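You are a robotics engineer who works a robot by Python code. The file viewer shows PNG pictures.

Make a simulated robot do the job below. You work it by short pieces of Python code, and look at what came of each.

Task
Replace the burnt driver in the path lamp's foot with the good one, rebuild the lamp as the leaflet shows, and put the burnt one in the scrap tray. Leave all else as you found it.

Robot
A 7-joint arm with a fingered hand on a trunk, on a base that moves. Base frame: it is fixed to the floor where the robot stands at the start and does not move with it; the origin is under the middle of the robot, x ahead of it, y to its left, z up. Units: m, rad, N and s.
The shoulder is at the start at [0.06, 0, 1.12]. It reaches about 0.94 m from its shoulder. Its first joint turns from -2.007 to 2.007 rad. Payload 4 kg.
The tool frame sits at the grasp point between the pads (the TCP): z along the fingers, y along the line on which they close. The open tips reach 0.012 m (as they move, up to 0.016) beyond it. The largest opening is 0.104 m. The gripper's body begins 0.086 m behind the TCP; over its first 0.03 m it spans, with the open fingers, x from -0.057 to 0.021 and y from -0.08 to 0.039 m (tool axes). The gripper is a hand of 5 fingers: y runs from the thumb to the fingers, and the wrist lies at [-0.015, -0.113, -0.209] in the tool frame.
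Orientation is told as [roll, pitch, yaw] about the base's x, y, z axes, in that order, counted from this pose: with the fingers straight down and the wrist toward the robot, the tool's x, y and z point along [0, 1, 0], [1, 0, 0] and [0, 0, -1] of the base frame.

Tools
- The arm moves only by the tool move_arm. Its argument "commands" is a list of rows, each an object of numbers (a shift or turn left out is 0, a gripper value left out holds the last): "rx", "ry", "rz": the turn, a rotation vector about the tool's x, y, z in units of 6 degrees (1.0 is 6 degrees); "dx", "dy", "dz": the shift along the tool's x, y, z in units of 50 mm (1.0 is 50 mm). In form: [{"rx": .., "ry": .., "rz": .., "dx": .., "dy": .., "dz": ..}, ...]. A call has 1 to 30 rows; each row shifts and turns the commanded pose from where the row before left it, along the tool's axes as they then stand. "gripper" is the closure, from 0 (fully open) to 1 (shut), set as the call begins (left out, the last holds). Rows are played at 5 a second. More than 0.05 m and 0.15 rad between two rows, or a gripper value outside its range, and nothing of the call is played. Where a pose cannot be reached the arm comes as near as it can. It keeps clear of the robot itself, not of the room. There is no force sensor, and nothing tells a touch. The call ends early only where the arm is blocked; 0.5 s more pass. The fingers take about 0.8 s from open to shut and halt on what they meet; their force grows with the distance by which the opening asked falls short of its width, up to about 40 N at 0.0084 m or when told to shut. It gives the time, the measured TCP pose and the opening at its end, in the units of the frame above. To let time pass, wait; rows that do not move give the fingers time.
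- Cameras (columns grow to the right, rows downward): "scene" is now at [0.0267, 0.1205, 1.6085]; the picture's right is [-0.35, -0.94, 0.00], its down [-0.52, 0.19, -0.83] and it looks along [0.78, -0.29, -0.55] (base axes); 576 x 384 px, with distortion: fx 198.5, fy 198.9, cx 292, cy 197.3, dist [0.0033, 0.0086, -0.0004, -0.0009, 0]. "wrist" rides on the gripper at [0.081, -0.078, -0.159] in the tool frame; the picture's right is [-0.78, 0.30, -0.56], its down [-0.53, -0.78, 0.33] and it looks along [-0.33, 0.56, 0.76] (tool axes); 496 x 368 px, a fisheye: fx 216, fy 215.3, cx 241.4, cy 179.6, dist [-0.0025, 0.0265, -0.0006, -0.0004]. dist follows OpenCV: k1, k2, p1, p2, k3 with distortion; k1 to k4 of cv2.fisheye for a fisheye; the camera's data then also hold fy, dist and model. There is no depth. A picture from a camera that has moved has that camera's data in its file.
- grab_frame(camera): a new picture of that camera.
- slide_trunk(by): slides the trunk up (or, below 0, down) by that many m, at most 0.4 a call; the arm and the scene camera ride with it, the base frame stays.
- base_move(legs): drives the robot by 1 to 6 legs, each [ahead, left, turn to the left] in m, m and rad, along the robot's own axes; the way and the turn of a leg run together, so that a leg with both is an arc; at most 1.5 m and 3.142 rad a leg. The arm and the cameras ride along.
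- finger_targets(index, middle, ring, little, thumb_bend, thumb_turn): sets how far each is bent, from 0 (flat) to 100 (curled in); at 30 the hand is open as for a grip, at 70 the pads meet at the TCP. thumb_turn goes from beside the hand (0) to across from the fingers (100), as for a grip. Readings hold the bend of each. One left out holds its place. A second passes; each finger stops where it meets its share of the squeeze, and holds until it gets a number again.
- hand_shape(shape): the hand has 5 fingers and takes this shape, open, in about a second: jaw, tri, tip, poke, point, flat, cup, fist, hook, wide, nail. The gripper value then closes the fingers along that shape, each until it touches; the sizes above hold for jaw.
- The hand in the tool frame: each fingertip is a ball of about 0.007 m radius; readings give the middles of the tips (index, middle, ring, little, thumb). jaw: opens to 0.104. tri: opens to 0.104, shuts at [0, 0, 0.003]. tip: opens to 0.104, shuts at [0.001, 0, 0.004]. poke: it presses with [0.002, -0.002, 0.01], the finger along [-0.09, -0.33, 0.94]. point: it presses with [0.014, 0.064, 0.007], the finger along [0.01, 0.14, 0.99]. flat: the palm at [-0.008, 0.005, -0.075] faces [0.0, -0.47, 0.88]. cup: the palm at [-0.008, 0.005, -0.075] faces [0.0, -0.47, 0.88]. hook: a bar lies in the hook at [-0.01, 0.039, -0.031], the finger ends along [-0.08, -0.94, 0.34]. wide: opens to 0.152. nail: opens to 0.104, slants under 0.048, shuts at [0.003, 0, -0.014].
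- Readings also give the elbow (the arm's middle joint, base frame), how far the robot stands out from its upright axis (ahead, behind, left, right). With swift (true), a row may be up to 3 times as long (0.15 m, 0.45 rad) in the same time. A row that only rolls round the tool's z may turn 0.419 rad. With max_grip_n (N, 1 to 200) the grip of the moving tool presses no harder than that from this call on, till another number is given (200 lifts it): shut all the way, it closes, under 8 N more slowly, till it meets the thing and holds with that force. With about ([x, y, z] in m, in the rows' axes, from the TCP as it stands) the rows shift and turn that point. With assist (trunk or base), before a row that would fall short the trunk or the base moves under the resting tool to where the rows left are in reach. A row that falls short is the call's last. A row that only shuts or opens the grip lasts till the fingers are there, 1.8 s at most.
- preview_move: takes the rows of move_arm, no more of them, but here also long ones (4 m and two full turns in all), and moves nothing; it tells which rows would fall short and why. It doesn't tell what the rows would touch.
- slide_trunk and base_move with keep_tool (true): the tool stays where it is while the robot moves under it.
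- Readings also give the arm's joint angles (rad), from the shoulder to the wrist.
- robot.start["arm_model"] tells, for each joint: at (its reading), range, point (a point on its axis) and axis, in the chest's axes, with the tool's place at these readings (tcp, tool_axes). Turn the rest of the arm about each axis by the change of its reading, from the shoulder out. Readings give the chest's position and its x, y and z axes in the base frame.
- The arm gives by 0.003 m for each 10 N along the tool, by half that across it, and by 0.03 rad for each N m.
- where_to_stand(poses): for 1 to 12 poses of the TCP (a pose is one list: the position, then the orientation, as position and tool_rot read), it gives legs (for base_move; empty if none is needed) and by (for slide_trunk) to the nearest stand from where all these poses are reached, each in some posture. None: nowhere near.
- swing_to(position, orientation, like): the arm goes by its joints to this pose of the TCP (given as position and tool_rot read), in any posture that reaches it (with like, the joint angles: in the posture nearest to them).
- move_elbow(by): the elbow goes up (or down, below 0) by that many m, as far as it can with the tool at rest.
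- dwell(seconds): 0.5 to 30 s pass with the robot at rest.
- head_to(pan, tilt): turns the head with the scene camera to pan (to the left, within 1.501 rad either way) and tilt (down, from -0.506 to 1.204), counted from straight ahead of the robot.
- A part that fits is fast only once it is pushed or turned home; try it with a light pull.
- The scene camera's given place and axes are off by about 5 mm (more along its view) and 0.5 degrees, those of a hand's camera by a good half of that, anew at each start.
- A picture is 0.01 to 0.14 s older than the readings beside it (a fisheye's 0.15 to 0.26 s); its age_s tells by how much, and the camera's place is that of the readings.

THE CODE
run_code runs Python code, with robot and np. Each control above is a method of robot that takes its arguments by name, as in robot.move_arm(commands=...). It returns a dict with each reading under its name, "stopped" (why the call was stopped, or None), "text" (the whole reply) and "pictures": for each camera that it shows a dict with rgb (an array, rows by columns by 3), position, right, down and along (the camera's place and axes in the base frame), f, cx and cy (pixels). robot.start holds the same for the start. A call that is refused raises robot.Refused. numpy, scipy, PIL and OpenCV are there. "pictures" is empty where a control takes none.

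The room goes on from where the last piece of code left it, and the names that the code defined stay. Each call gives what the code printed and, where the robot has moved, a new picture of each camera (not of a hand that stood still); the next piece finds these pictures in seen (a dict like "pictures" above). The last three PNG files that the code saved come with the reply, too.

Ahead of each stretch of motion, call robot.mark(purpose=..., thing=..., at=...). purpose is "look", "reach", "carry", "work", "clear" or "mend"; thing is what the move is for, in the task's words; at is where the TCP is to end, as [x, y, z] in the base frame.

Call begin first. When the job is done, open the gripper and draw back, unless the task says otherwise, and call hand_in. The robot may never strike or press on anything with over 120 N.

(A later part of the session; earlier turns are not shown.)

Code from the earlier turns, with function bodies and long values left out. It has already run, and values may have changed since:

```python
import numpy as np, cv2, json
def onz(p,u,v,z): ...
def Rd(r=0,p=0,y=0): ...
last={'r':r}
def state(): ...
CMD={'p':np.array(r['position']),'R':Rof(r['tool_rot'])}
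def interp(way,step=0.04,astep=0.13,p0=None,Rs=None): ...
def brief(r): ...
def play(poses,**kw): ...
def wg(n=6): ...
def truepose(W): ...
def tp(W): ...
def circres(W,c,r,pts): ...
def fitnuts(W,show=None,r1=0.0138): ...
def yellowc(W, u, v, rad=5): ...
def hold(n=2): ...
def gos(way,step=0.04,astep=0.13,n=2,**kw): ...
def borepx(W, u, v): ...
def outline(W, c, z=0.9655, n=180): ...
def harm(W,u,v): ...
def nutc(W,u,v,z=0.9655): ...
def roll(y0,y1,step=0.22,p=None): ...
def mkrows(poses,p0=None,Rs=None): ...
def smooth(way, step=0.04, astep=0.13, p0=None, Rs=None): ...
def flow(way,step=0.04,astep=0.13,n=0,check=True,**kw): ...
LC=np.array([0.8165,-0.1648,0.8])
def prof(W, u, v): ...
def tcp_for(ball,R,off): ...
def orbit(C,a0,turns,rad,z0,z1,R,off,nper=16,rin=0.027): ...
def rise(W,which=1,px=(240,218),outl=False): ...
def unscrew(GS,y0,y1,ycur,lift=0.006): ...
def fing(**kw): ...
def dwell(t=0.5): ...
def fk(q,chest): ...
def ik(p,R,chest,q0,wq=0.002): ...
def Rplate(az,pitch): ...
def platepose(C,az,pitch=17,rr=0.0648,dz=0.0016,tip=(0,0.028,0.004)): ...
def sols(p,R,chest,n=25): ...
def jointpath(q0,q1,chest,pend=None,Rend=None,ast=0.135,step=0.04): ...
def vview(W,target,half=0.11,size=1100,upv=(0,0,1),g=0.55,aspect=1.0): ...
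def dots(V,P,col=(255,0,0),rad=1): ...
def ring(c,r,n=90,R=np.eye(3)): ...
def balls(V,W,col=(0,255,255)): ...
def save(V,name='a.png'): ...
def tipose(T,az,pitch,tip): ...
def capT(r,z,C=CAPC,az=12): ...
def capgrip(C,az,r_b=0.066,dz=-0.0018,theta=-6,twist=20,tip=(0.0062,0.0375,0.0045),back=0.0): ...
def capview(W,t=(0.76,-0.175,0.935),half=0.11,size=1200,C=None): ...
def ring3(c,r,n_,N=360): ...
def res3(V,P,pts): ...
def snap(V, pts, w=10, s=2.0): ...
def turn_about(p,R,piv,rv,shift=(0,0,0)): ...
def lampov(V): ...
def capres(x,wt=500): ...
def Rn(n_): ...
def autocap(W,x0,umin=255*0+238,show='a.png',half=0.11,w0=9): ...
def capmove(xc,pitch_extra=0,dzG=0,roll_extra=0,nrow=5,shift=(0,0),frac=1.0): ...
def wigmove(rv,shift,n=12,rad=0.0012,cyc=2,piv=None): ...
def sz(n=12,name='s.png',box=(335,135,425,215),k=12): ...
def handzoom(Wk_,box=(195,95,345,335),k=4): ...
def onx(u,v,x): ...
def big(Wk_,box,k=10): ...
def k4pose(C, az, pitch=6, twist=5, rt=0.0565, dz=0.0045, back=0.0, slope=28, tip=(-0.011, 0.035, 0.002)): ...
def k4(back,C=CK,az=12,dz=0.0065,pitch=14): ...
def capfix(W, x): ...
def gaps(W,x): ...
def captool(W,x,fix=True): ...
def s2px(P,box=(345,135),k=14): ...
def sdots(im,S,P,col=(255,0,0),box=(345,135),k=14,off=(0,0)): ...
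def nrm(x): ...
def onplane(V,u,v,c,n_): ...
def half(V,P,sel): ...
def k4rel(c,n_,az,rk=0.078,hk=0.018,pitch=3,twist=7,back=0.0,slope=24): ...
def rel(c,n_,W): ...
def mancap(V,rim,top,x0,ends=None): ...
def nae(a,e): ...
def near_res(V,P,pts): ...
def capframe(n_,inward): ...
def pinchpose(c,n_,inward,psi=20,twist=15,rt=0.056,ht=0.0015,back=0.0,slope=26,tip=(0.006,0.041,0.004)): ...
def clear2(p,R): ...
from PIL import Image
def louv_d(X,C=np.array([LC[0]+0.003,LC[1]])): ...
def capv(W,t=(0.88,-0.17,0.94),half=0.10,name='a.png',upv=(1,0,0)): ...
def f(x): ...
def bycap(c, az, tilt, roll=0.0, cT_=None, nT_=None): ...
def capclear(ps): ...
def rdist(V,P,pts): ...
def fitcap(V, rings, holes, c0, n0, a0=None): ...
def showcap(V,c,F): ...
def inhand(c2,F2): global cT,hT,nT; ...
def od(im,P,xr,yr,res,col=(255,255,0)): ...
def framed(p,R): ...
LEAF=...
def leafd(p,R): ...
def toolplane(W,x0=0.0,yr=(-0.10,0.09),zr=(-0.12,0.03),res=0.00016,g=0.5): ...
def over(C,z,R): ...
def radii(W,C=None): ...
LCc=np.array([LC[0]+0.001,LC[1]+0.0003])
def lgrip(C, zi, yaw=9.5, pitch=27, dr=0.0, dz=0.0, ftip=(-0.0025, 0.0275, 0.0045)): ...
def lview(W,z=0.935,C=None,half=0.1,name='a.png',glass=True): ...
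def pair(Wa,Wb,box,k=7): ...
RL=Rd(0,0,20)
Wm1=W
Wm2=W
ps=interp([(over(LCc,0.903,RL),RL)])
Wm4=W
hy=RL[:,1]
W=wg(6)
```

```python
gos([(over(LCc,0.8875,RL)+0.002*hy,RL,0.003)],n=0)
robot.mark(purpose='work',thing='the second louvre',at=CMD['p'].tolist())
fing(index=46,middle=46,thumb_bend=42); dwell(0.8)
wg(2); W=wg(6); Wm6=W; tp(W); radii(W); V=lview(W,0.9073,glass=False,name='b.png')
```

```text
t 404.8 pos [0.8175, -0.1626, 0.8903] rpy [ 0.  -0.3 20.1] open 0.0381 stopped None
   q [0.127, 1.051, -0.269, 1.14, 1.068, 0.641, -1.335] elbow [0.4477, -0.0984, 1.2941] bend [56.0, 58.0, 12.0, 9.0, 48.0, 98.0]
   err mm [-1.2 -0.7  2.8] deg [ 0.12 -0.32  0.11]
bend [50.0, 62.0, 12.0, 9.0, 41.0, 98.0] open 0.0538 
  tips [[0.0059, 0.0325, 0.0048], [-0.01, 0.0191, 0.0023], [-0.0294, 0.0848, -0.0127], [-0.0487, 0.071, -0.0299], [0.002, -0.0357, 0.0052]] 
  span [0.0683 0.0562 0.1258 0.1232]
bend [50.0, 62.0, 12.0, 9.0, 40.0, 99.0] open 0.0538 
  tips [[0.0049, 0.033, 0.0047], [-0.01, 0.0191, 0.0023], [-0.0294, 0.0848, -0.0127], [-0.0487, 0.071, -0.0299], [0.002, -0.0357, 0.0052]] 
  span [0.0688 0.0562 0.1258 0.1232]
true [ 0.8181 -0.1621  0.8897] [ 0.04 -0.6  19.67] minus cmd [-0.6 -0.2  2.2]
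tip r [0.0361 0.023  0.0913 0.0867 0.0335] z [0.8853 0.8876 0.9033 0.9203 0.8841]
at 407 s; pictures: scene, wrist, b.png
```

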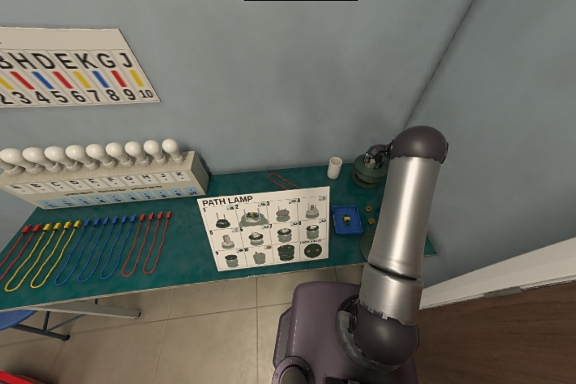

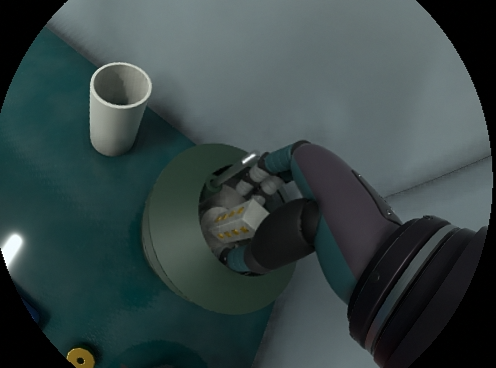

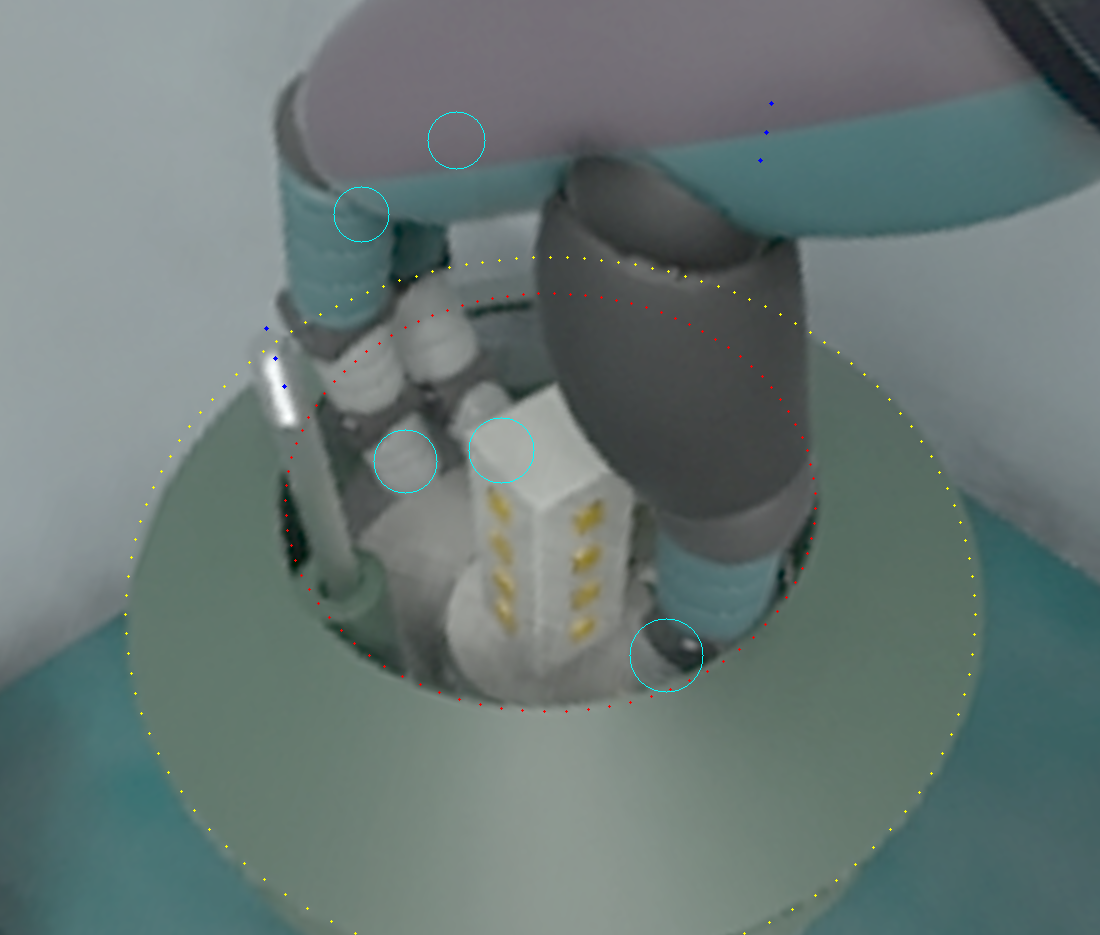

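```python
robot.mark(purpose='carry',thing='the second louvre',at=over(LCc,0.908,RL).tolist())
gos([(over(LCc,0.893,RL)+0.001*hy,RL,0.002),(over(LCc,0.908,RL)+0.001*hy,RL,0.004)],n=1)
print(last['r']['bend'],last['r']['fingertips'])
wg(2); W=wg(6); Wm7=W; tp(W); radii(W); V=lview(W,0.9073+0.018,glass=False)
Image.fromarray(np.hstack([big(Wm6,(135,130,305,325),4),big(Wm7,(135,130,305,325),4)])).save('b.png')
```

```text
t 408.4 pos [0.8201, -0.1606, 0.9067] rpy [ 0.1 -0.2 19.7] open 0.0538 stopped None
   q [0.113, 1.018, -0.284, 1.15, 1.047, 0.654, -1.297] elbow [0.4435, -0.0925, 1.3019] bend [49.0, 61.0, 12.0, 9.0, 40.0, 99.0]
   err mm [ 2.3  1.7 -1.3] deg [ 0.13 -0.2  -0.35]
[49.0, 61.0, 12.0, 9.0, 40.0, 99.0] [[0.0053, 0.0332, 0.0046], [-0.0105, 0.0211, 0.0021], [-0.0294, 0.0848, -0.0127], [-0.0487, 0.071, -0.0299], [0.0014, -0.0344, 0.0051]]
true [ 0.8191 -0.1599  0.9066] [-0.   -0.2  19.62] minus cmd [ 1.4  2.4 -1.4]
tip r [0.0384 0.0261 0.0925 0.0875 0.0307] z [0.9021 0.9046 0.9196 0.9367 0.9014]
at 408 s; pictures: scene, wrist, a.png, b.png
```

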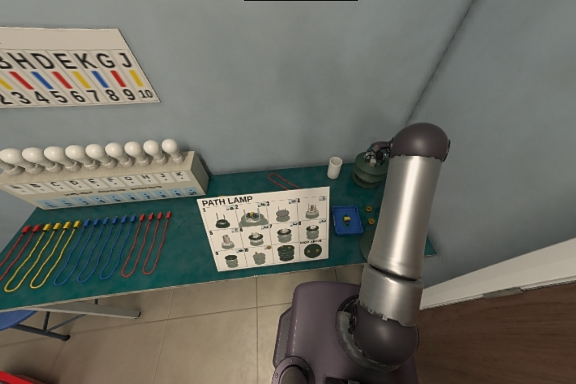

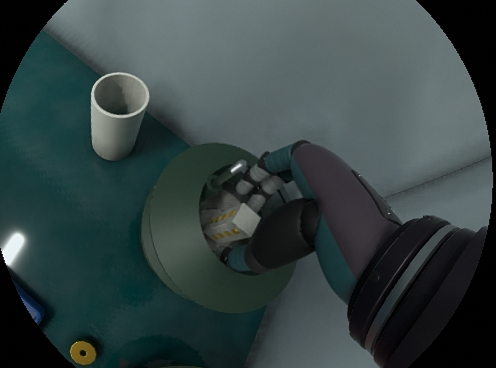

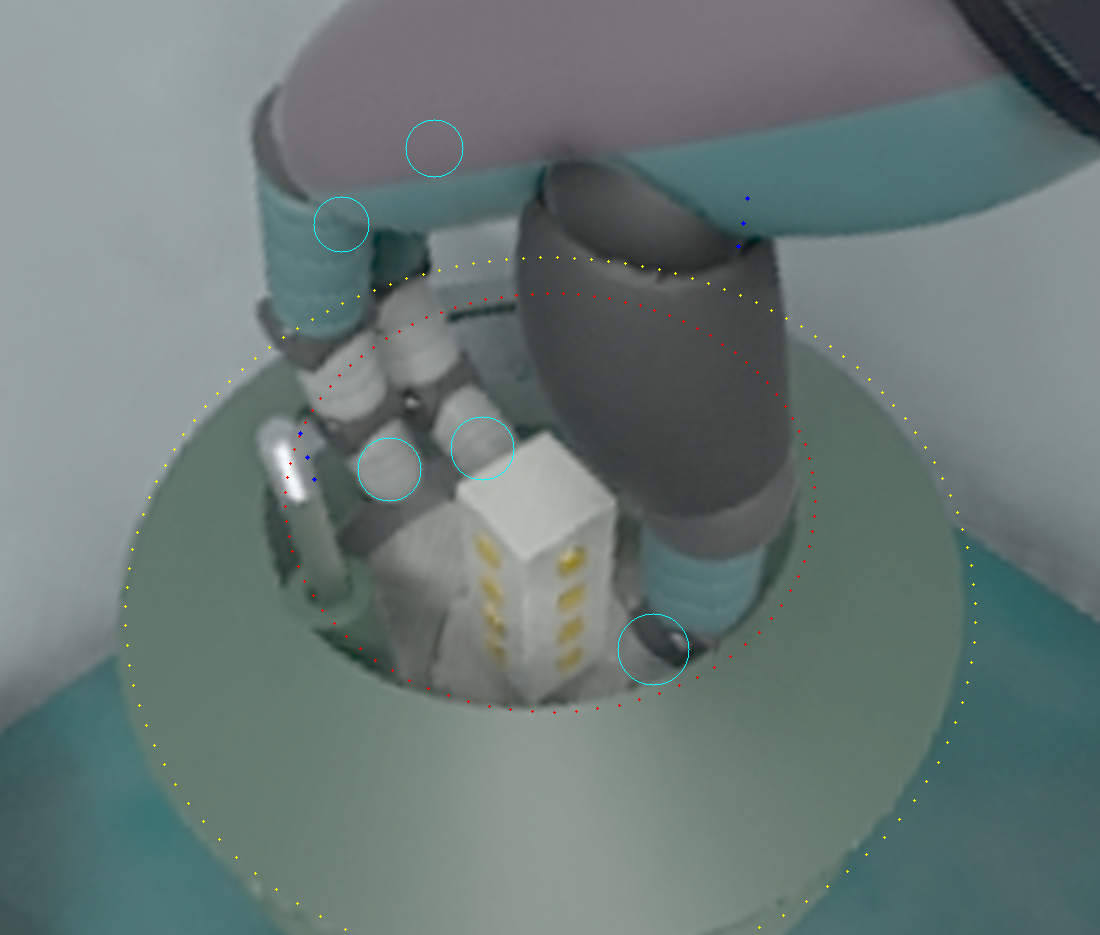

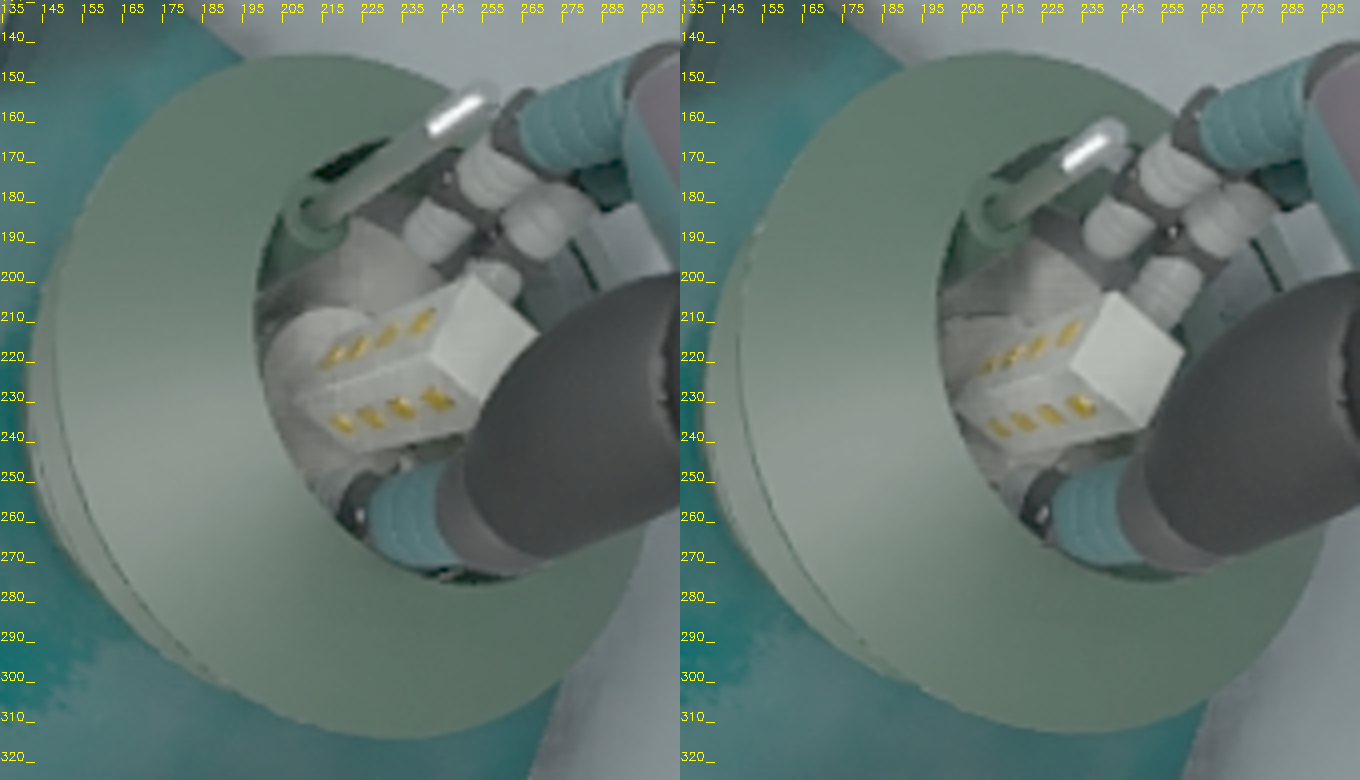

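```python
fing(middle=59)
gos([(over(LCc,0.960,RL),RL,0.008)],n=1)
print(last['r']['bend'],last['r']['fingertips'])
wg(2); W=wg(6); Wm8=W; tp(W); radii(W)
Image.fromarray(np.hstack([big(Wm7,(135,130,305,325),4),big(Wm8,(135,130,305,325),4)])).save('b.png')
```

```text
bend [49.0, 60.0, 12.0, 9.0, 41.0, 99.0] open 0.0542 
  tips [[0.0073, 0.0341, 0.0043], [-0.0105, 0.0211, 0.0021], [-0.0294, 0.0848, -0.0127], [-0.0487, 0.071, -0.0299], [0.0014, -0.0344, 0.0051]] 
  span [0.0688 0.0568 0.1244 0.1218]
t 411.4 pos [0.8185, -0.1604, 0.9576] rpy [ 0.1  0.  19.5] open 0.0539 stopped None
   q [0.091, 0.937, -0.328, 1.145, 0.979, 0.728, -1.203] elbow [0.4289, -0.0842, 1.3255] bend [49.0, 60.0, 12.0, 9.0, 41.0, 99.0]
   err mm [ 1.7  2.2 -2.4] deg [ 0.11  0.04 -0.52]
[49.0, 60.0, 12.0, 9.0, 41.0, 99.0] [[0.0073, 0.0341, 0.0043], [-0.01, 0.0218, 0.0017], [-0.0294, 0.0848, -0.0127], [-0.0487, 0.071, -0.0299], [0.0014, -0.0344, 0.0051]]
true [ 0.816  -0.1617  0.9568] [ 0.04  0.   19.59] minus cmd [-0.8  0.9 -3.2]
tip r [0.0362 0.0235 0.0894 0.0849 0.0341] z [0.9525 0.9551 0.9695 0.9867 0.9517]
at 411 s; pictures: scene, wrist, b.png
```

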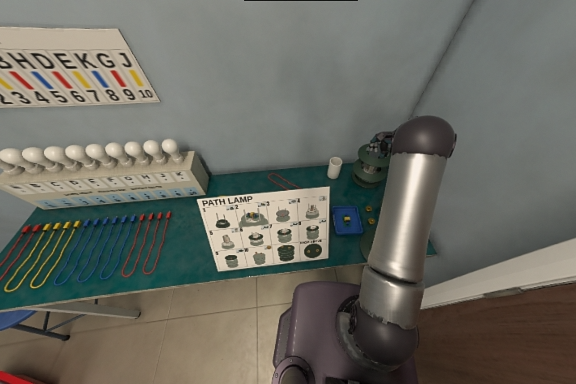

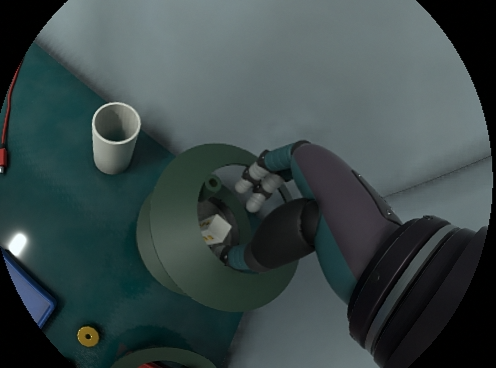

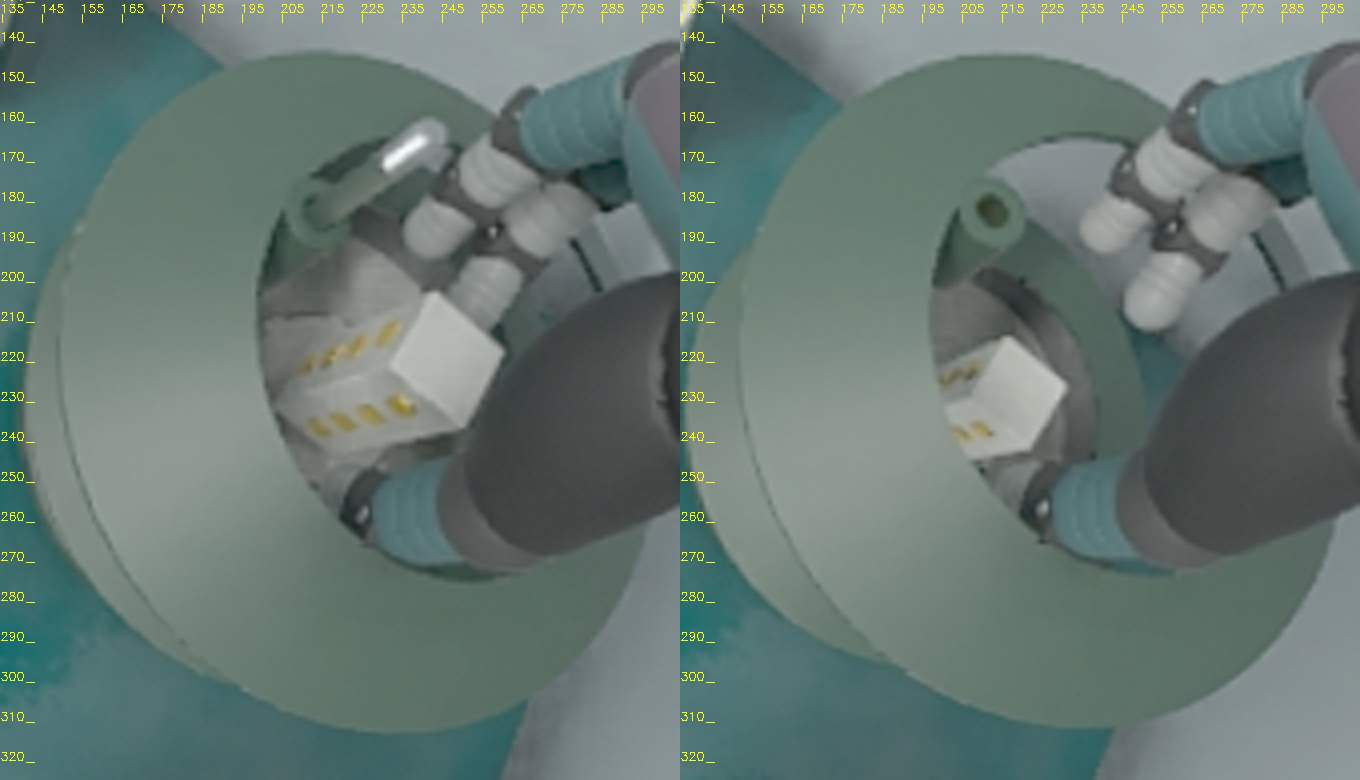

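```python
sh=np.array([0.0012,0.0018,0])
gos([(over(LCc,0.964,RL)+sh,RL,0.003),(over(LCc,0.995,RL)+sh,RL,0.006)],n=1)
print(last['r']['bend'],last['r']['fingertips'])
wg(2); W=wg(6); Wm9=W; pt,Rt_=tp(W); radii(W)
Image.fromarray(np.hstack([big(Wm8,(135,130,305,325),4),big(Wm9,(135,130,305,325),4)])).save('b.png')
```

```text
t 413.4 pos [0.819, -0.1627, 0.9948] rpy [ 0.1  0.1 19.9] open 0.0545 stopped None
   q [0.07, 0.902, -0.384, 1.105, 0.953, 0.806, -1.141] elbow [0.4209, -0.0771, 1.3377] bend [50.0, 59.0, 12.0, 9.0, 40.0, 99.0]
   err mm [ 1.  -1.9 -0.2] deg [ 0.07  0.15 -0.06]
[50.0, 59.0, 12.0, 9.0, 40.0, 99.0] [[0.008, 0.0323, 0.0039], [-0.01, 0.0218, 0.0017], [-0.0294, 0.0848, -0.0127], [-0.0487, 0.071, -0.0299], [0.0001, -0.0367, 0.0054]]
true [ 0.8178 -0.1624  0.9946] [ 0.02  0.06 19.98] minus cmd [-0.2 -1.6 -0.4]
tip r [0.0357 0.0252 0.0912 0.0869 0.0347] z [0.9907 0.9929 1.0072 1.0244 0.9892]
at 413 s; pictures: scene, wrist, b.png
```

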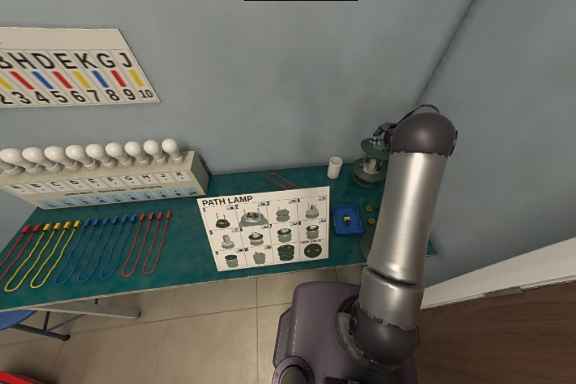

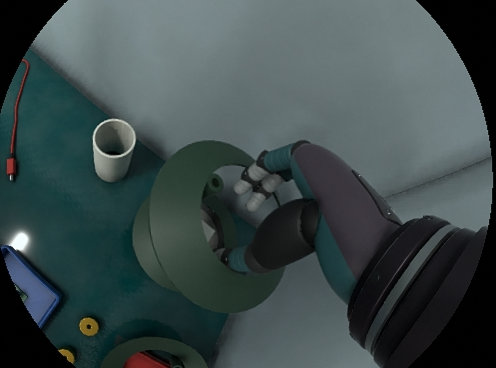

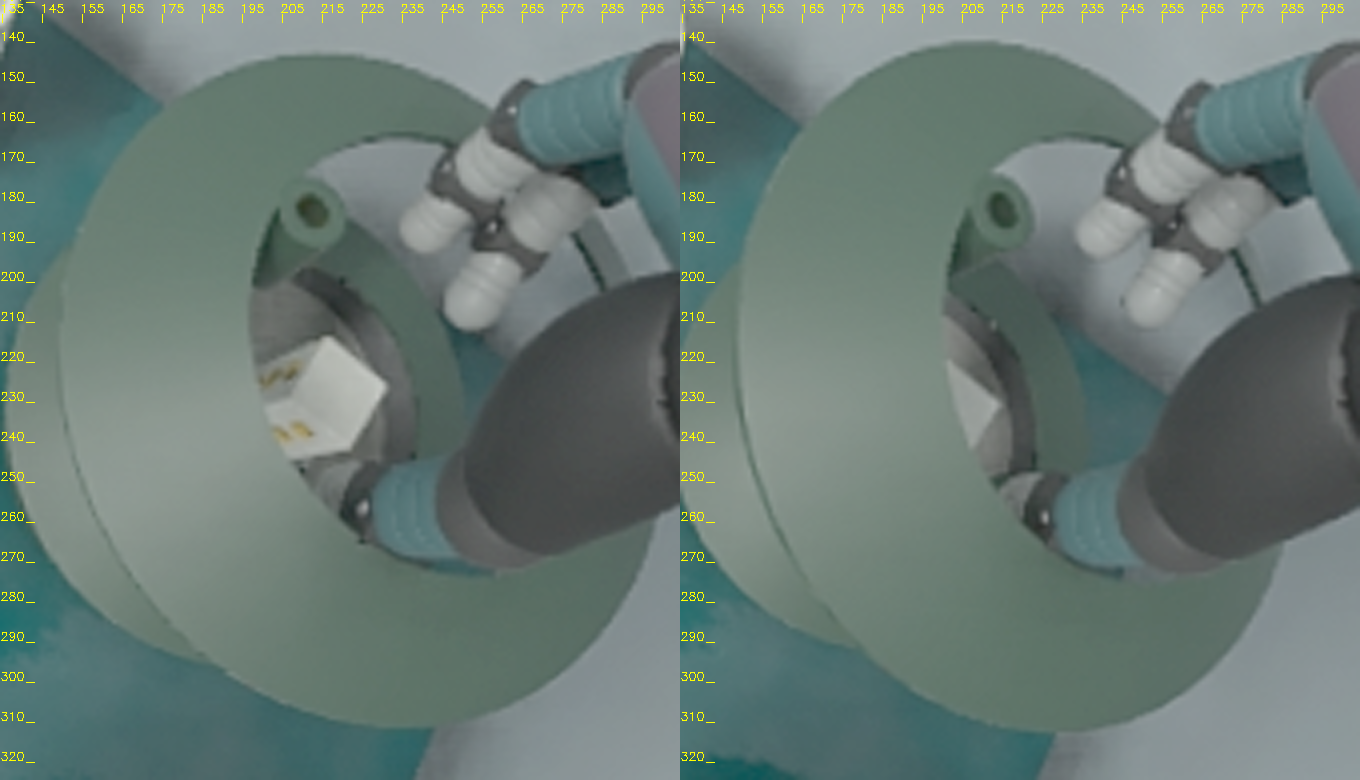

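```python
PA=np.array([0.774,0.143]); RA=Rd(0,0,-15)
robot.mark(purpose='carry',thing='the second louvre',at=over(PA,0.8125,RA).tolist())
flow([([0.812,-0.12,1.008],Rd(0,0,15),0.025),([0.785,0.07,0.975],Rd(0,0,-8),0.035),(over(PA,0.90,RA)+[-0.002,0,0],RA,0.03),(over(PA,0.835,RA),RA,0.02)],astep=0.1,n=1)
print(last['r']['bend'],last['r']['fingertips'],leafd(*state()))
wg(2); W=wg(6); Wm10=W; pt,Rt_=tp(W)
V=vview(W,(PA[0],PA[1],0.83),0.13,1100,g=0.5); dots(V,ring([PA[0],PA[1],0.8],0.08),(255,255,0)); save(V)
```

```text
t 417.0 pos [0.7734, 0.1452, 0.8365] rpy [ -0.1   0.2 -15. ] open 0.0544 stopped None
   q [-0.885, 1.269, -0.883, 1.283, 0.833, 0.417, 0.271] elbow [0.3589, 0.1992, 1.2198] bend [50.0, 59.0, 12.0, 9.0, 40.0, 99.0]
   err mm [-1.1  0.3  1.5] deg [-0.01  0.18  0.05]
[50.0, 59.0, 12.0, 9.0, 40.0, 99.0] [[0.008, 0.0323, 0.0039], [-0.01, 0.0218, 0.0017], [-0.0294, 0.0848, -0.0127], [-0.0487, 0.071, -0.0299], [0.0001, -0.0367, 0.0054]] 0.125
true [0.7722 0.1454 0.8351] [ -0.03   0.13 -15.  ] minus cmd [-2.3  0.4  0.1]
at 417 s; pictures: scene, wrist, a.png
```

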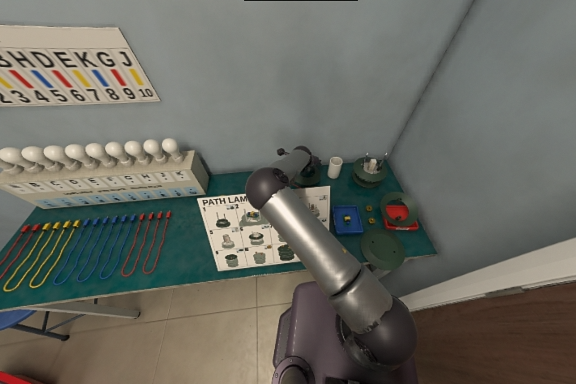

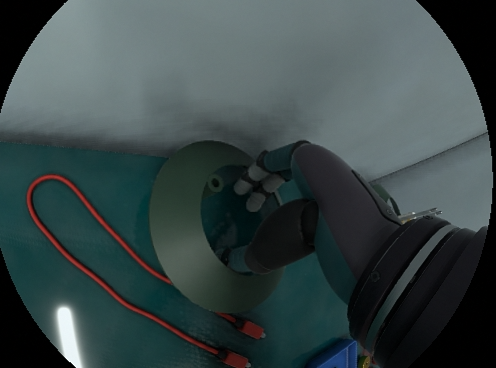

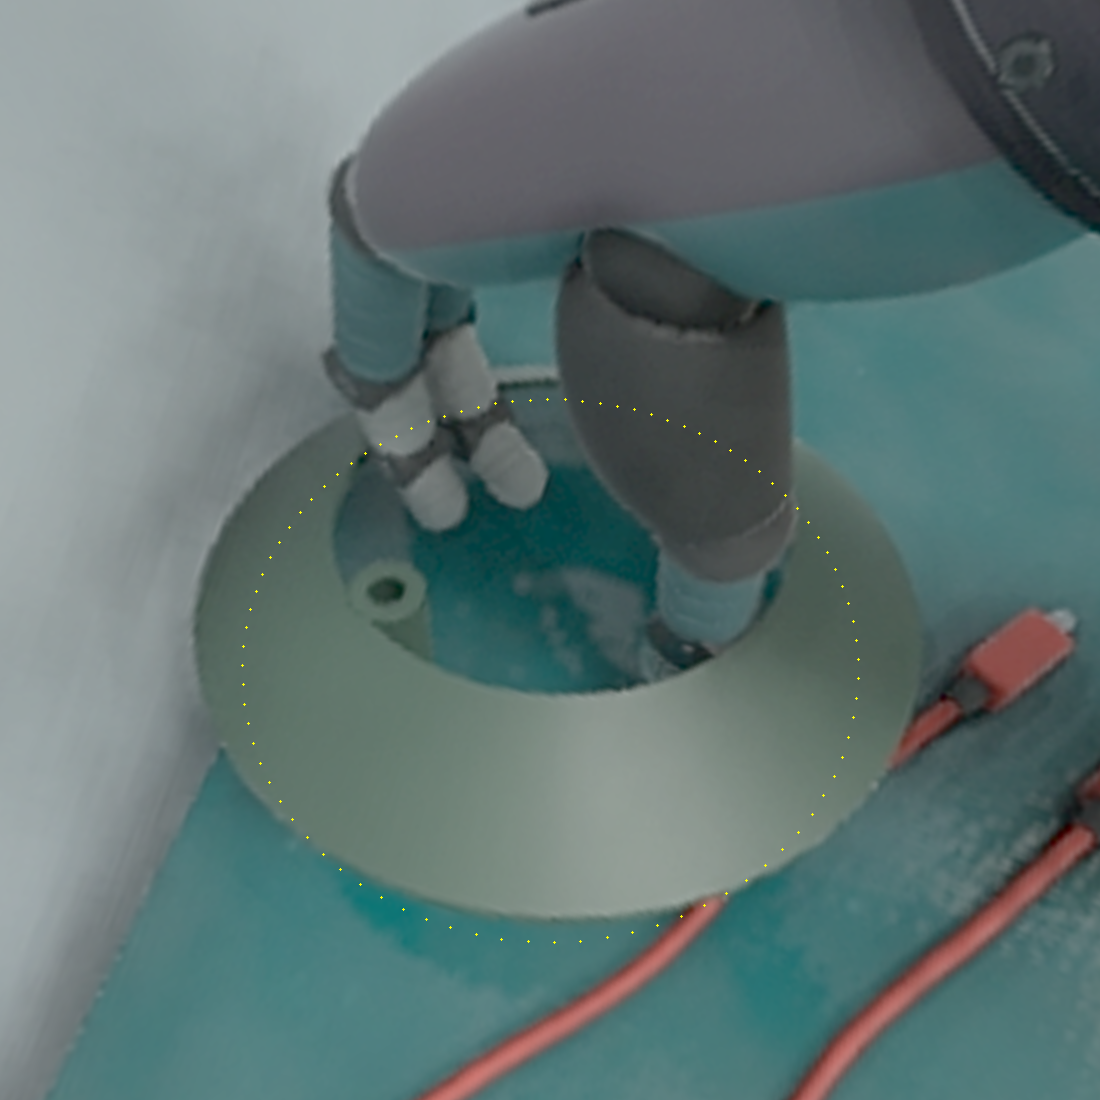

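```python
def armleaf():
    r=last['r']; pts=fk(np.array(r['joint angles']),r['chest position'])[2]
    seg=np.vstack([np.linspace(pts[1],pts[3],20),np.linspace(pts[3],pts[5],20)])
    return np.linalg.norm(seg[:,None]-LEAF[None],axis=2).min().round(3)
print(armleaf())
r=robot.move_elbow(by=0.07); last['r']=r; brief(r); print(armleaf())
PA=np.array([0.7775,0.138])
gos([(over(PA,0.822,RA),RA,0.008),(over(PA,0.8125,RA),RA,0.003)],n=1)
print(last['r']['bend'],last['r']['fingertips'],armleaf())
wg(2); W=wg(6); Wm11=W; pt,Rt_=tp(W)
V=lview(W,0.828,C=PA,half=0.12,glass=False)
S=sz(14,'s.png',(345,140,430,275),8); Su=S
```

```text
0.06
t 419.1 pos [0.7731, 0.1454, 0.8365] rpy [ -0.1   0.1 -15. ] open 0.0544 stopped None
   q [-0.539, 1.072, -0.23, 1.283, -0.634, 0.37, 1.29] elbow [0.4108, 0.0945, 1.2867] bend [50.0, 59.0, 12.0, 9.0, 40.0, 99.0]
0.091
t 420.7 pos [0.7769, 0.1409, 0.815] rpy [ -0.2   0.2 -15. ] open 0.0547 stopped None
   q [-0.536, 1.124, -0.244, 1.255, -0.63, 0.346, 1.299] elbow [0.4159, 0.102, 1.2702] bend [50.0, 59.0, 12.0, 9.0, 40.0, 99.0]
   err mm [-1.1  1.   2.5] deg [-0.12  0.21  0.05]
[50.0, 59.0, 12.0, 9.0, 40.0, 99.0] [[0.008, 0.0323, 0.0039], [-0.01, 0.0218, 0.0017], [-0.0294, 0.0848, -0.0127], [-0.0487, 0.071, -0.0299], [0.0001, -0.0367, 0.0054]] 0.082
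true [0.7767 0.1412 0.8141] [ -0.14   0.15 -15.01] minus cmd [-1.3  1.3  1.6]
at 421 s; pictures: scene, wrist, a.png, s.png
```

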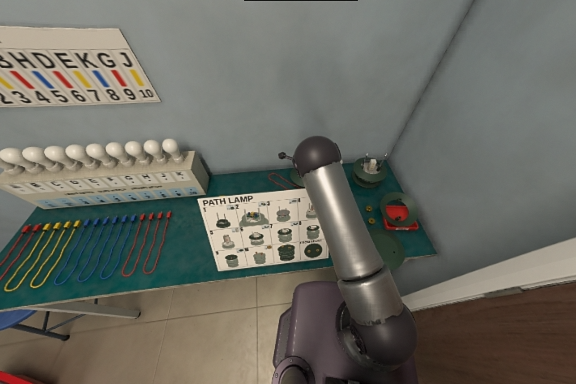

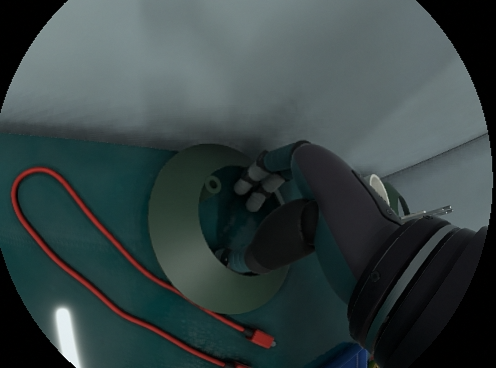

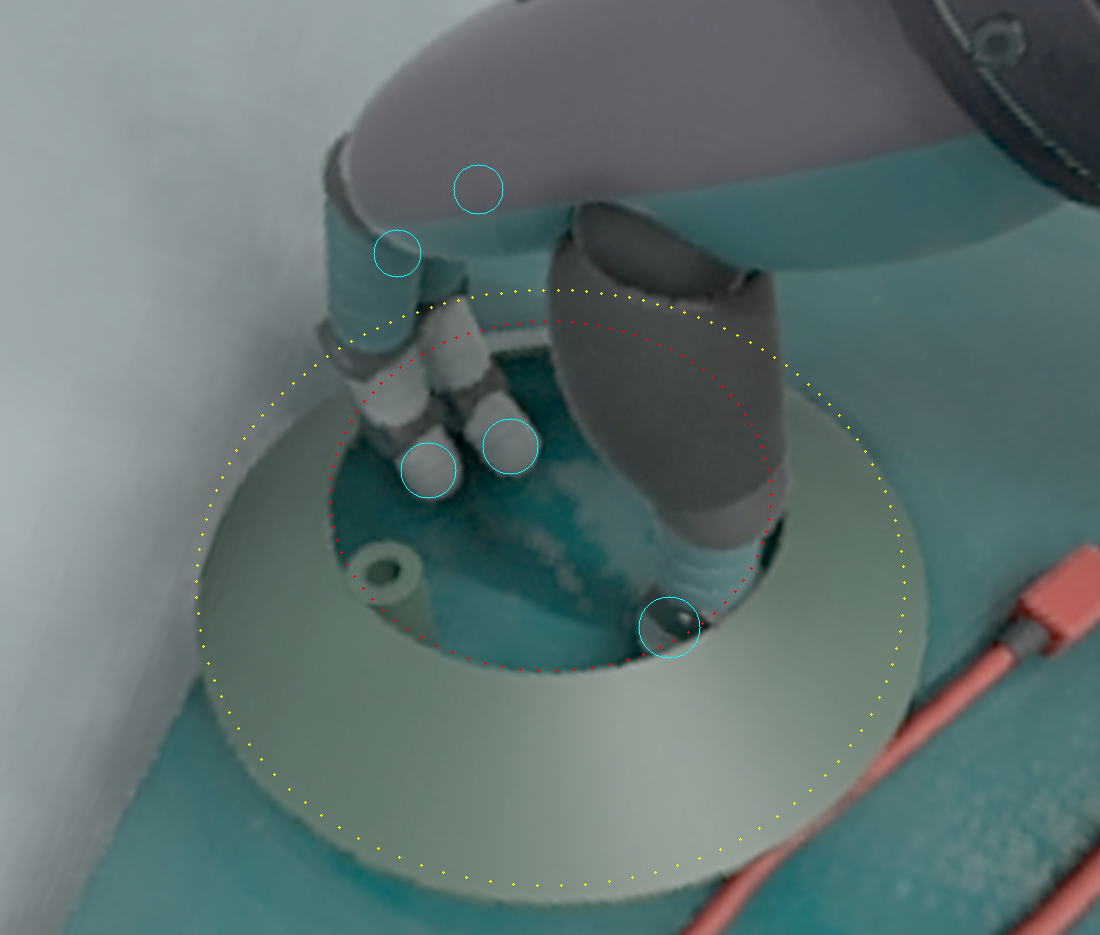

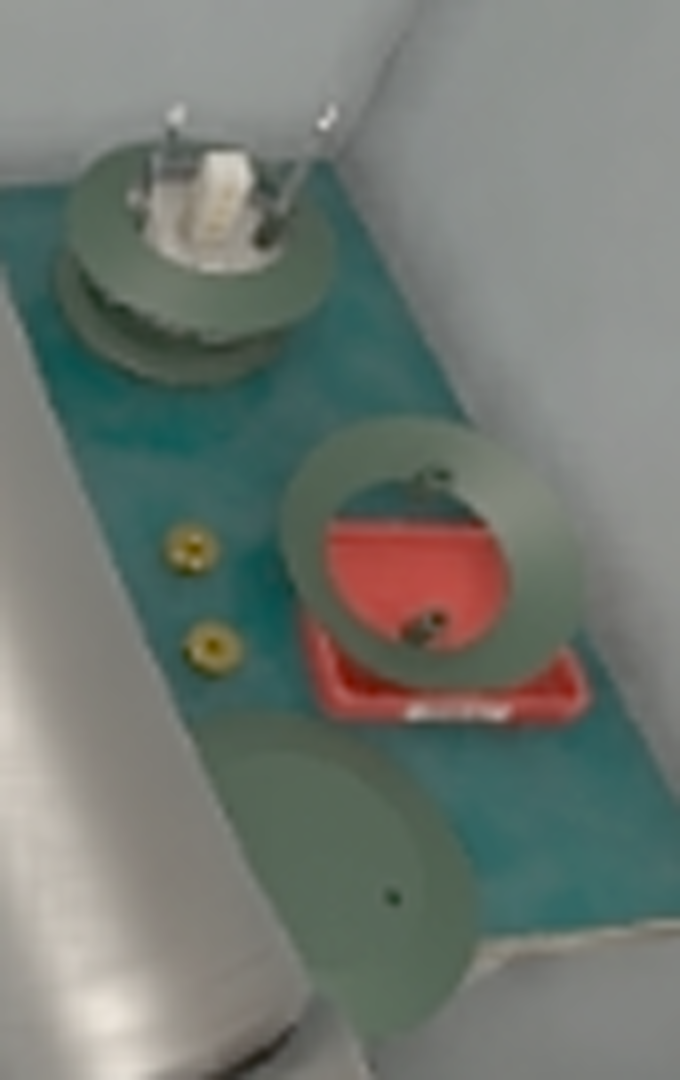

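```python
robot.mark(purpose='clear',thing='the second louvre',at=over(PA,0.87,RA).tolist())
fing(index=59,middle=64,thumb_bend=60)
gos([(over(PA,0.85,RA),RA,0.01)],n=1)
print(last['r']['bend'],last['r']['fingertips'],armleaf())
wg(2); W=wg(6); Wm12=W; pt,Rt_=tp(W)
V=lview(W,0.828,C=PA,half=0.12,glass=False)
```

```text
bend [51.0, 61.0, 12.0, 9.0, 45.0, 99.0] open 0.0487 
  tips [[0.0062, 0.0309, 0.0042], [-0.0108, 0.0194, 0.0029], [-0.0294, 0.0848, -0.0127], [-0.0487, 0.071, -0.0299], [0.0017, -0.0318, 0.0033]] 
  span [0.0629 0.0527 0.1217 0.1192]
t 422.9 pos [0.7773, 0.1395, 0.8518] rpy [ -0.2   0.2 -15. ] open 0.0487 stopped None
   q [-0.517, 1.042, -0.215, 1.283, -0.618, 0.389, 1.243] elbow [0.4095, 0.0891, 1.2954] bend [51.0, 61.0, 12.0, 9.0, 45.0, 99.0]
   err mm [-0.7 -0.4  1.8] deg [-0.12  0.21  0.05]
[51.0, 61.0, 12.0, 9.0, 45.0, 99.0] [[0.0062, 0.0309, 0.0042], [-0.0108, 0.0194, 0.0029], [-0.0294, 0.0848, -0.0127], [-0.0487, 0.071, -0.0299], [0.0017, -0.0318, 0.0033]] 0.101
true [0.7767 0.14   0.8511] [ -0.08   0.12 -14.99] minus cmd [-1.3  0.1  1.1]
at 423 s; pictures: scene, wrist, a.png
```

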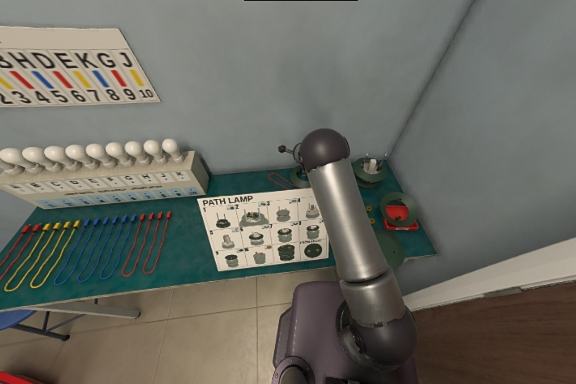

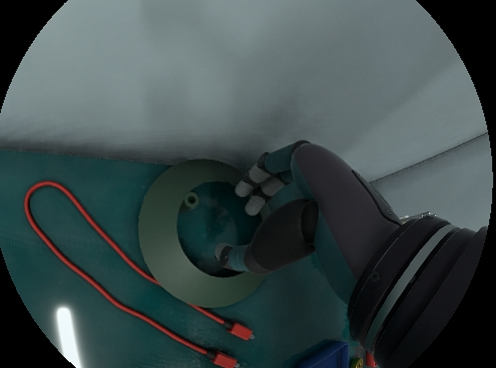

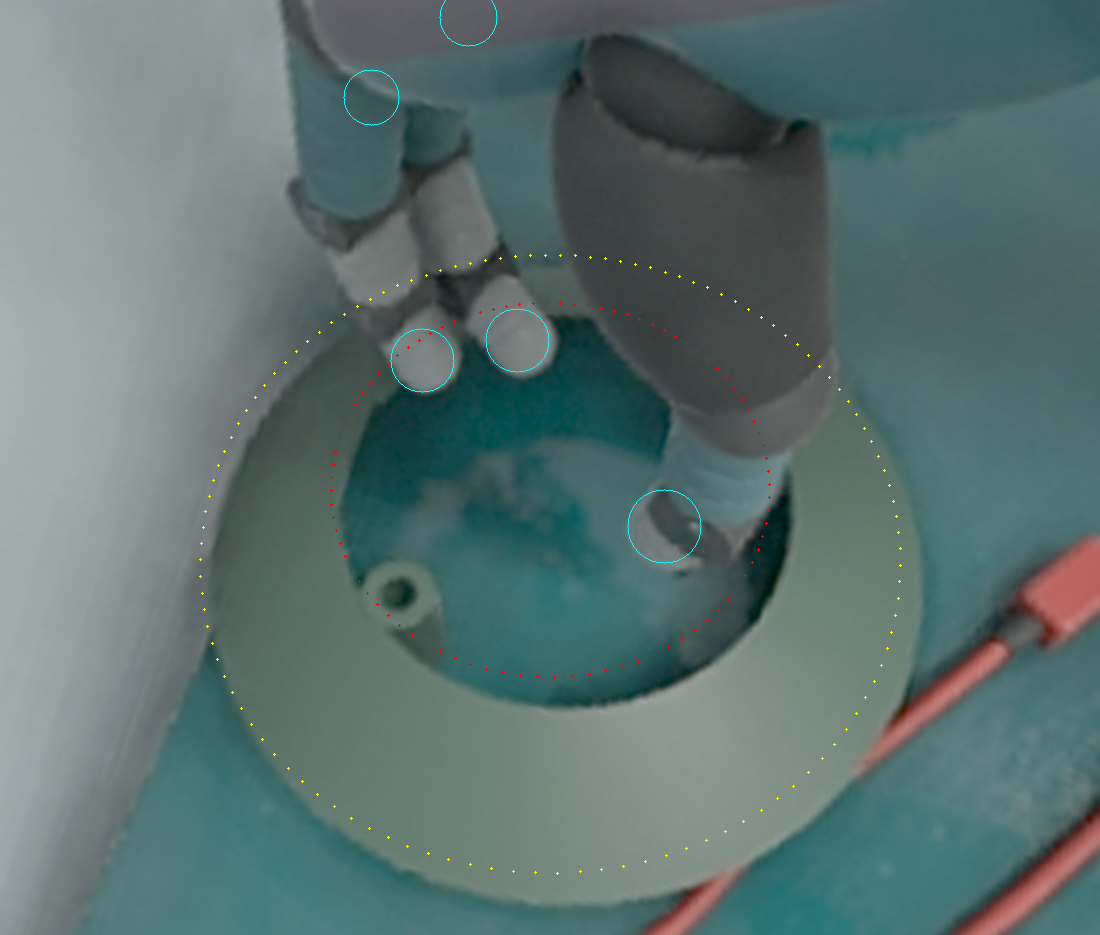

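```python
obs=[(Wm1,[(465,430),(563,371),(635,455),(535,507)]),(Wm2,[(467,437),(563,376),(635,452),(537,508)]),(Wm4,[(461,437),(560,381),(632,461),(530,513)])]
for Wk,cs_ in obs:
    V=vview(Wk,(LC[0],LC[1],0.9073),0.1,1100,g=0.5,aspect=0.85)
    for z in (0.912,0.917):
        P=np.array([onz(V,u,v,z) for u,v in cs_]); e=np.roll(P,-1,0)-P
        print(z,P.mean(0).round(4),np.linalg.norm(e,axis=1).round(4),np.degrees(np.arctan2(e[:,1],e[:,0])).round(0))
```

```text
0.912 [ 0.8192 -0.166   0.912 ] [0.0222 0.0226 0.0208 0.0206] [ -79. -172.   96.   12.]
0.917 [ 0.8162 -0.1646  0.917 ] [0.0216 0.022  0.0202 0.02  ] [ -79. -172.   95.   12.]
0.912 [ 0.8185 -0.1659  0.912 ] [0.0228 0.0219 0.0212 0.02  ] [ -77. -172.   98.   12.]
0.917 [ 0.8151 -0.1642  0.917 ] [0.022  0.0213 0.0205 0.0193] [ -77. -172.   98.   12.]
0.912 [ 0.8178 -0.1646  0.912 ] [0.0226 0.023  0.0212 0.021 ] [ -78. -172.   97.   12.]
0.917 [ 0.8141 -0.1628  0.917 ] [0.0218 0.0222 0.0204 0.0202] [ -78. -172.   97.   12.]
at 423 s; pictures: none, as the robot has not moved
```

```python
RT9=Rd(0,0,9.5); AXT2=np.array([-0.0022,0,0])
def over2(C,z,R): return np.array([C[0],C[1],z])-R@AXT2
robot.mark(purpose='reach',thing='the LED module',at=over2(LC,0.902,RT9).tolist())
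flow([([0.777,0.125,0.93],RA),([0.795,0.0,1.0],Rd(0,0,-3)),([0.813,-0.14,1.0],Rd(0,0,8)),(over2(LC,0.965,RT9),RT9,0.025),(over2(LC,0.928,RT9),RT9,0.015)],n=2,max_grip_n=12)
fing(index=54,middle=54,thumb_bend=54)
wg(2); W=wg(6); We0=W; tp(W); radii(W); V=lview(W,0.8793,glass=False)
```

```text
t 426.2 pos [0.8167, -0.1633, 0.928] rpy [0.  0.  9.5] open 0.0487 stopped None
   q [0.562, 1.011, 0.583, 1.21, -0.415, 0.436, -0.211] elbow [0.3963, -0.217, 1.3053] bend [51.0, 61.0, 12.0, 9.0, 45.0, 99.0]
   err mm [ 0.6 -0.7  0. ] deg [0.   0.   0.01]
bend [53.0, 54.0, 12.0, 9.0, 51.0, 99.0] open 0.0428 
  tips [[0.0056, 0.028, 0.0046], [-0.0108, 0.0284, 0.0042], [-0.0294, 0.0848, -0.0127], [-0.0487, 0.071, -0.0299], [0.0017, -0.0285, 0.0034]] 
  span [0.0566 0.0583 0.1186 0.1164]
true [ 0.8153 -0.1634  0.9275] [-0.09  0.1   9.45] minus cmd [-0.9 -0.8 -0.5]
tip r [0.0279 0.0289 0.0883 0.0844 0.0297] z [0.9228 0.9233 0.9401 0.9574 0.9241]
at 427 s; pictures: scene, wrist, a.png
```

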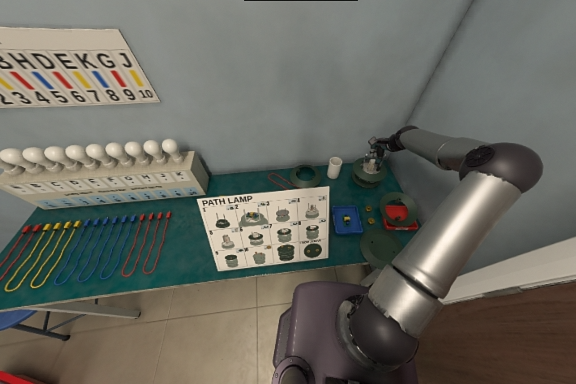

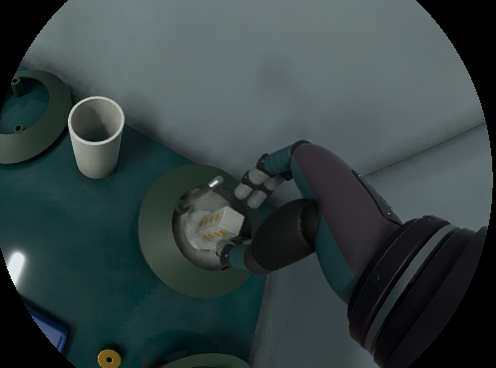

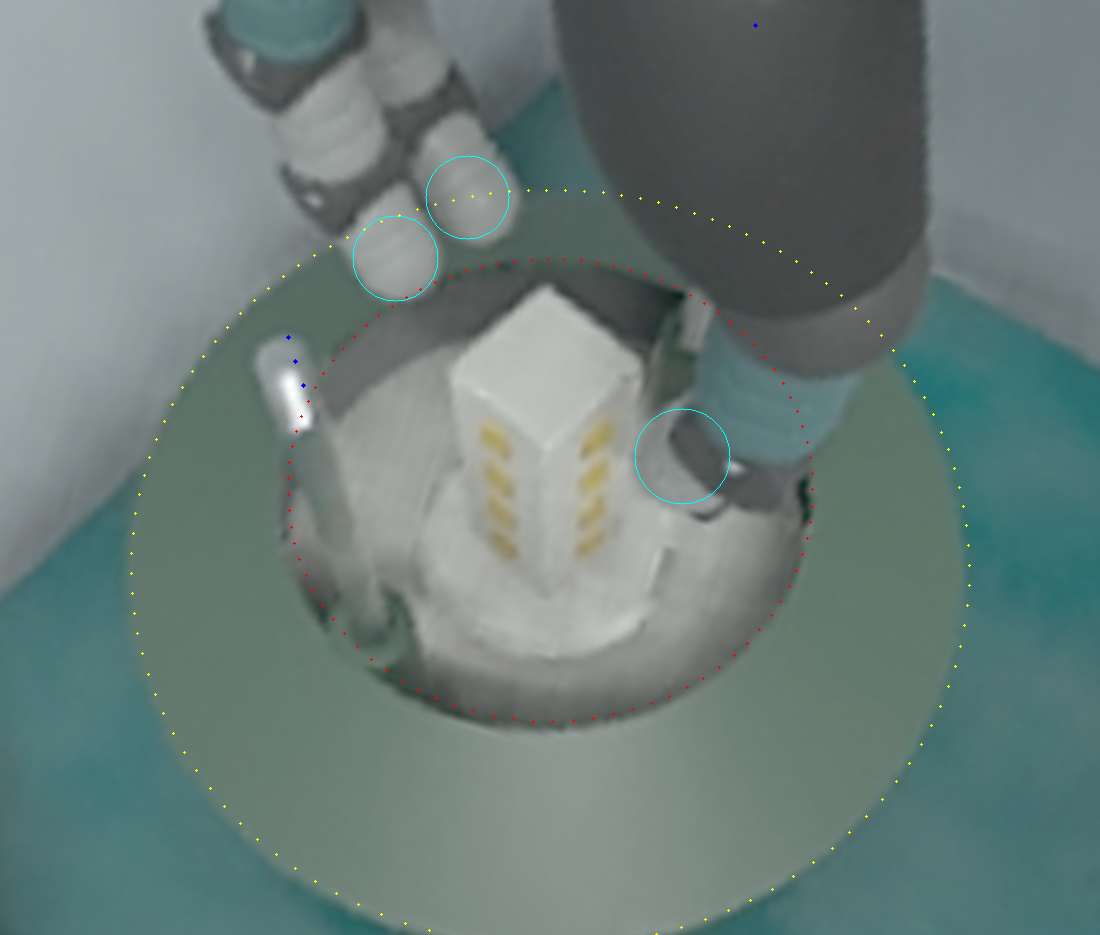

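```python
pe=over2([LC[0]+0.0003,LC[1]+0.0005],0.904,RT9)
gos([(pe,RT9,0.012)],n=1)
fing(index=72,middle=72,thumb_bend=72)
wg(2); We1=wg(4)
robot.mark(purpose='carry',thing='the LED module with the lowest louvre',at=[0.70,-0.005,0.857])
gos([(pe+[0,0,0.02],RT9,0.005)],n=1); print(last['r']['bend'],last['r']['fingertips'])
wg(2); W=wg(6); We2=W; tp(W); radii(W)
Image.fromarray(np.hstack([big(We1,(125,140,295,315),4),big(We2,(125,140,295,315),4)])).save('b.png')
S=sz(12,'s.png',(345,125,405,200),12)
```

```text
t 428.2 pos [0.8169, -0.1633, 0.9033] rpy [0.  0.1 9.5] open 0.0428 stopped None
   q [0.55, 1.049, 0.564, 1.211, -0.422, 0.393, -0.211] elbow [0.4054, -0.2168, 1.2966] bend [53.0, 54.0, 12.0, 9.0, 51.0, 99.0]
   err mm [ 0.5 -1.2 -0.7] deg [-0.02  0.11  0.01]
bend [59.0, 60.0, 12.0, 9.0, 68.0, 100.0] open 0.018 
  tips [[0.0061, 0.0201, 0.0049], [-0.0126, 0.0185, 0.0041], [-0.0294, 0.0848, -0.0127], [-0.0487, 0.071, -0.0299], [0.003, -0.0134, 0.0041]] 
  span [0.0337 0.0355 0.1048 0.1047]
t 430.6 pos [0.8167, -0.1626, 0.9237] rpy [0.  0.1 9.6] open 0.0178 stopped None
   q [0.557, 1.014, 0.574, 1.216, -0.412, 0.424, -0.211] elbow [0.4016, -0.2174, 1.3084] bend [58.0, 59.0, 12.0, 9.0, 69.0, 100.0]
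   err mm [ 0.3 -0.5 -0.3] deg [-0.02  0.11  0.13]
[58.0, 59.0, 12.0, 9.0, 69.0, 100.0] [[0.0075, 0.0202, 0.0061], [-0.0121, 0.0203, 0.0045], [-0.0294, 0.0848, -0.0127], [-0.0487, 0.071, -0.0299], [0.0034, -0.0124, 0.0039]]
true [ 0.8156 -0.1625  0.9214] [-0.05  0.14  9.55] minus cmd [-0.8 -0.4 -2.6]
tip r [0.0221 0.0221 0.0886 0.0844 0.0141] z [0.9152 0.9168 0.9339 0.9511 0.9175]
at 431 s; pictures: scene, wrist, b.png, s.png
```

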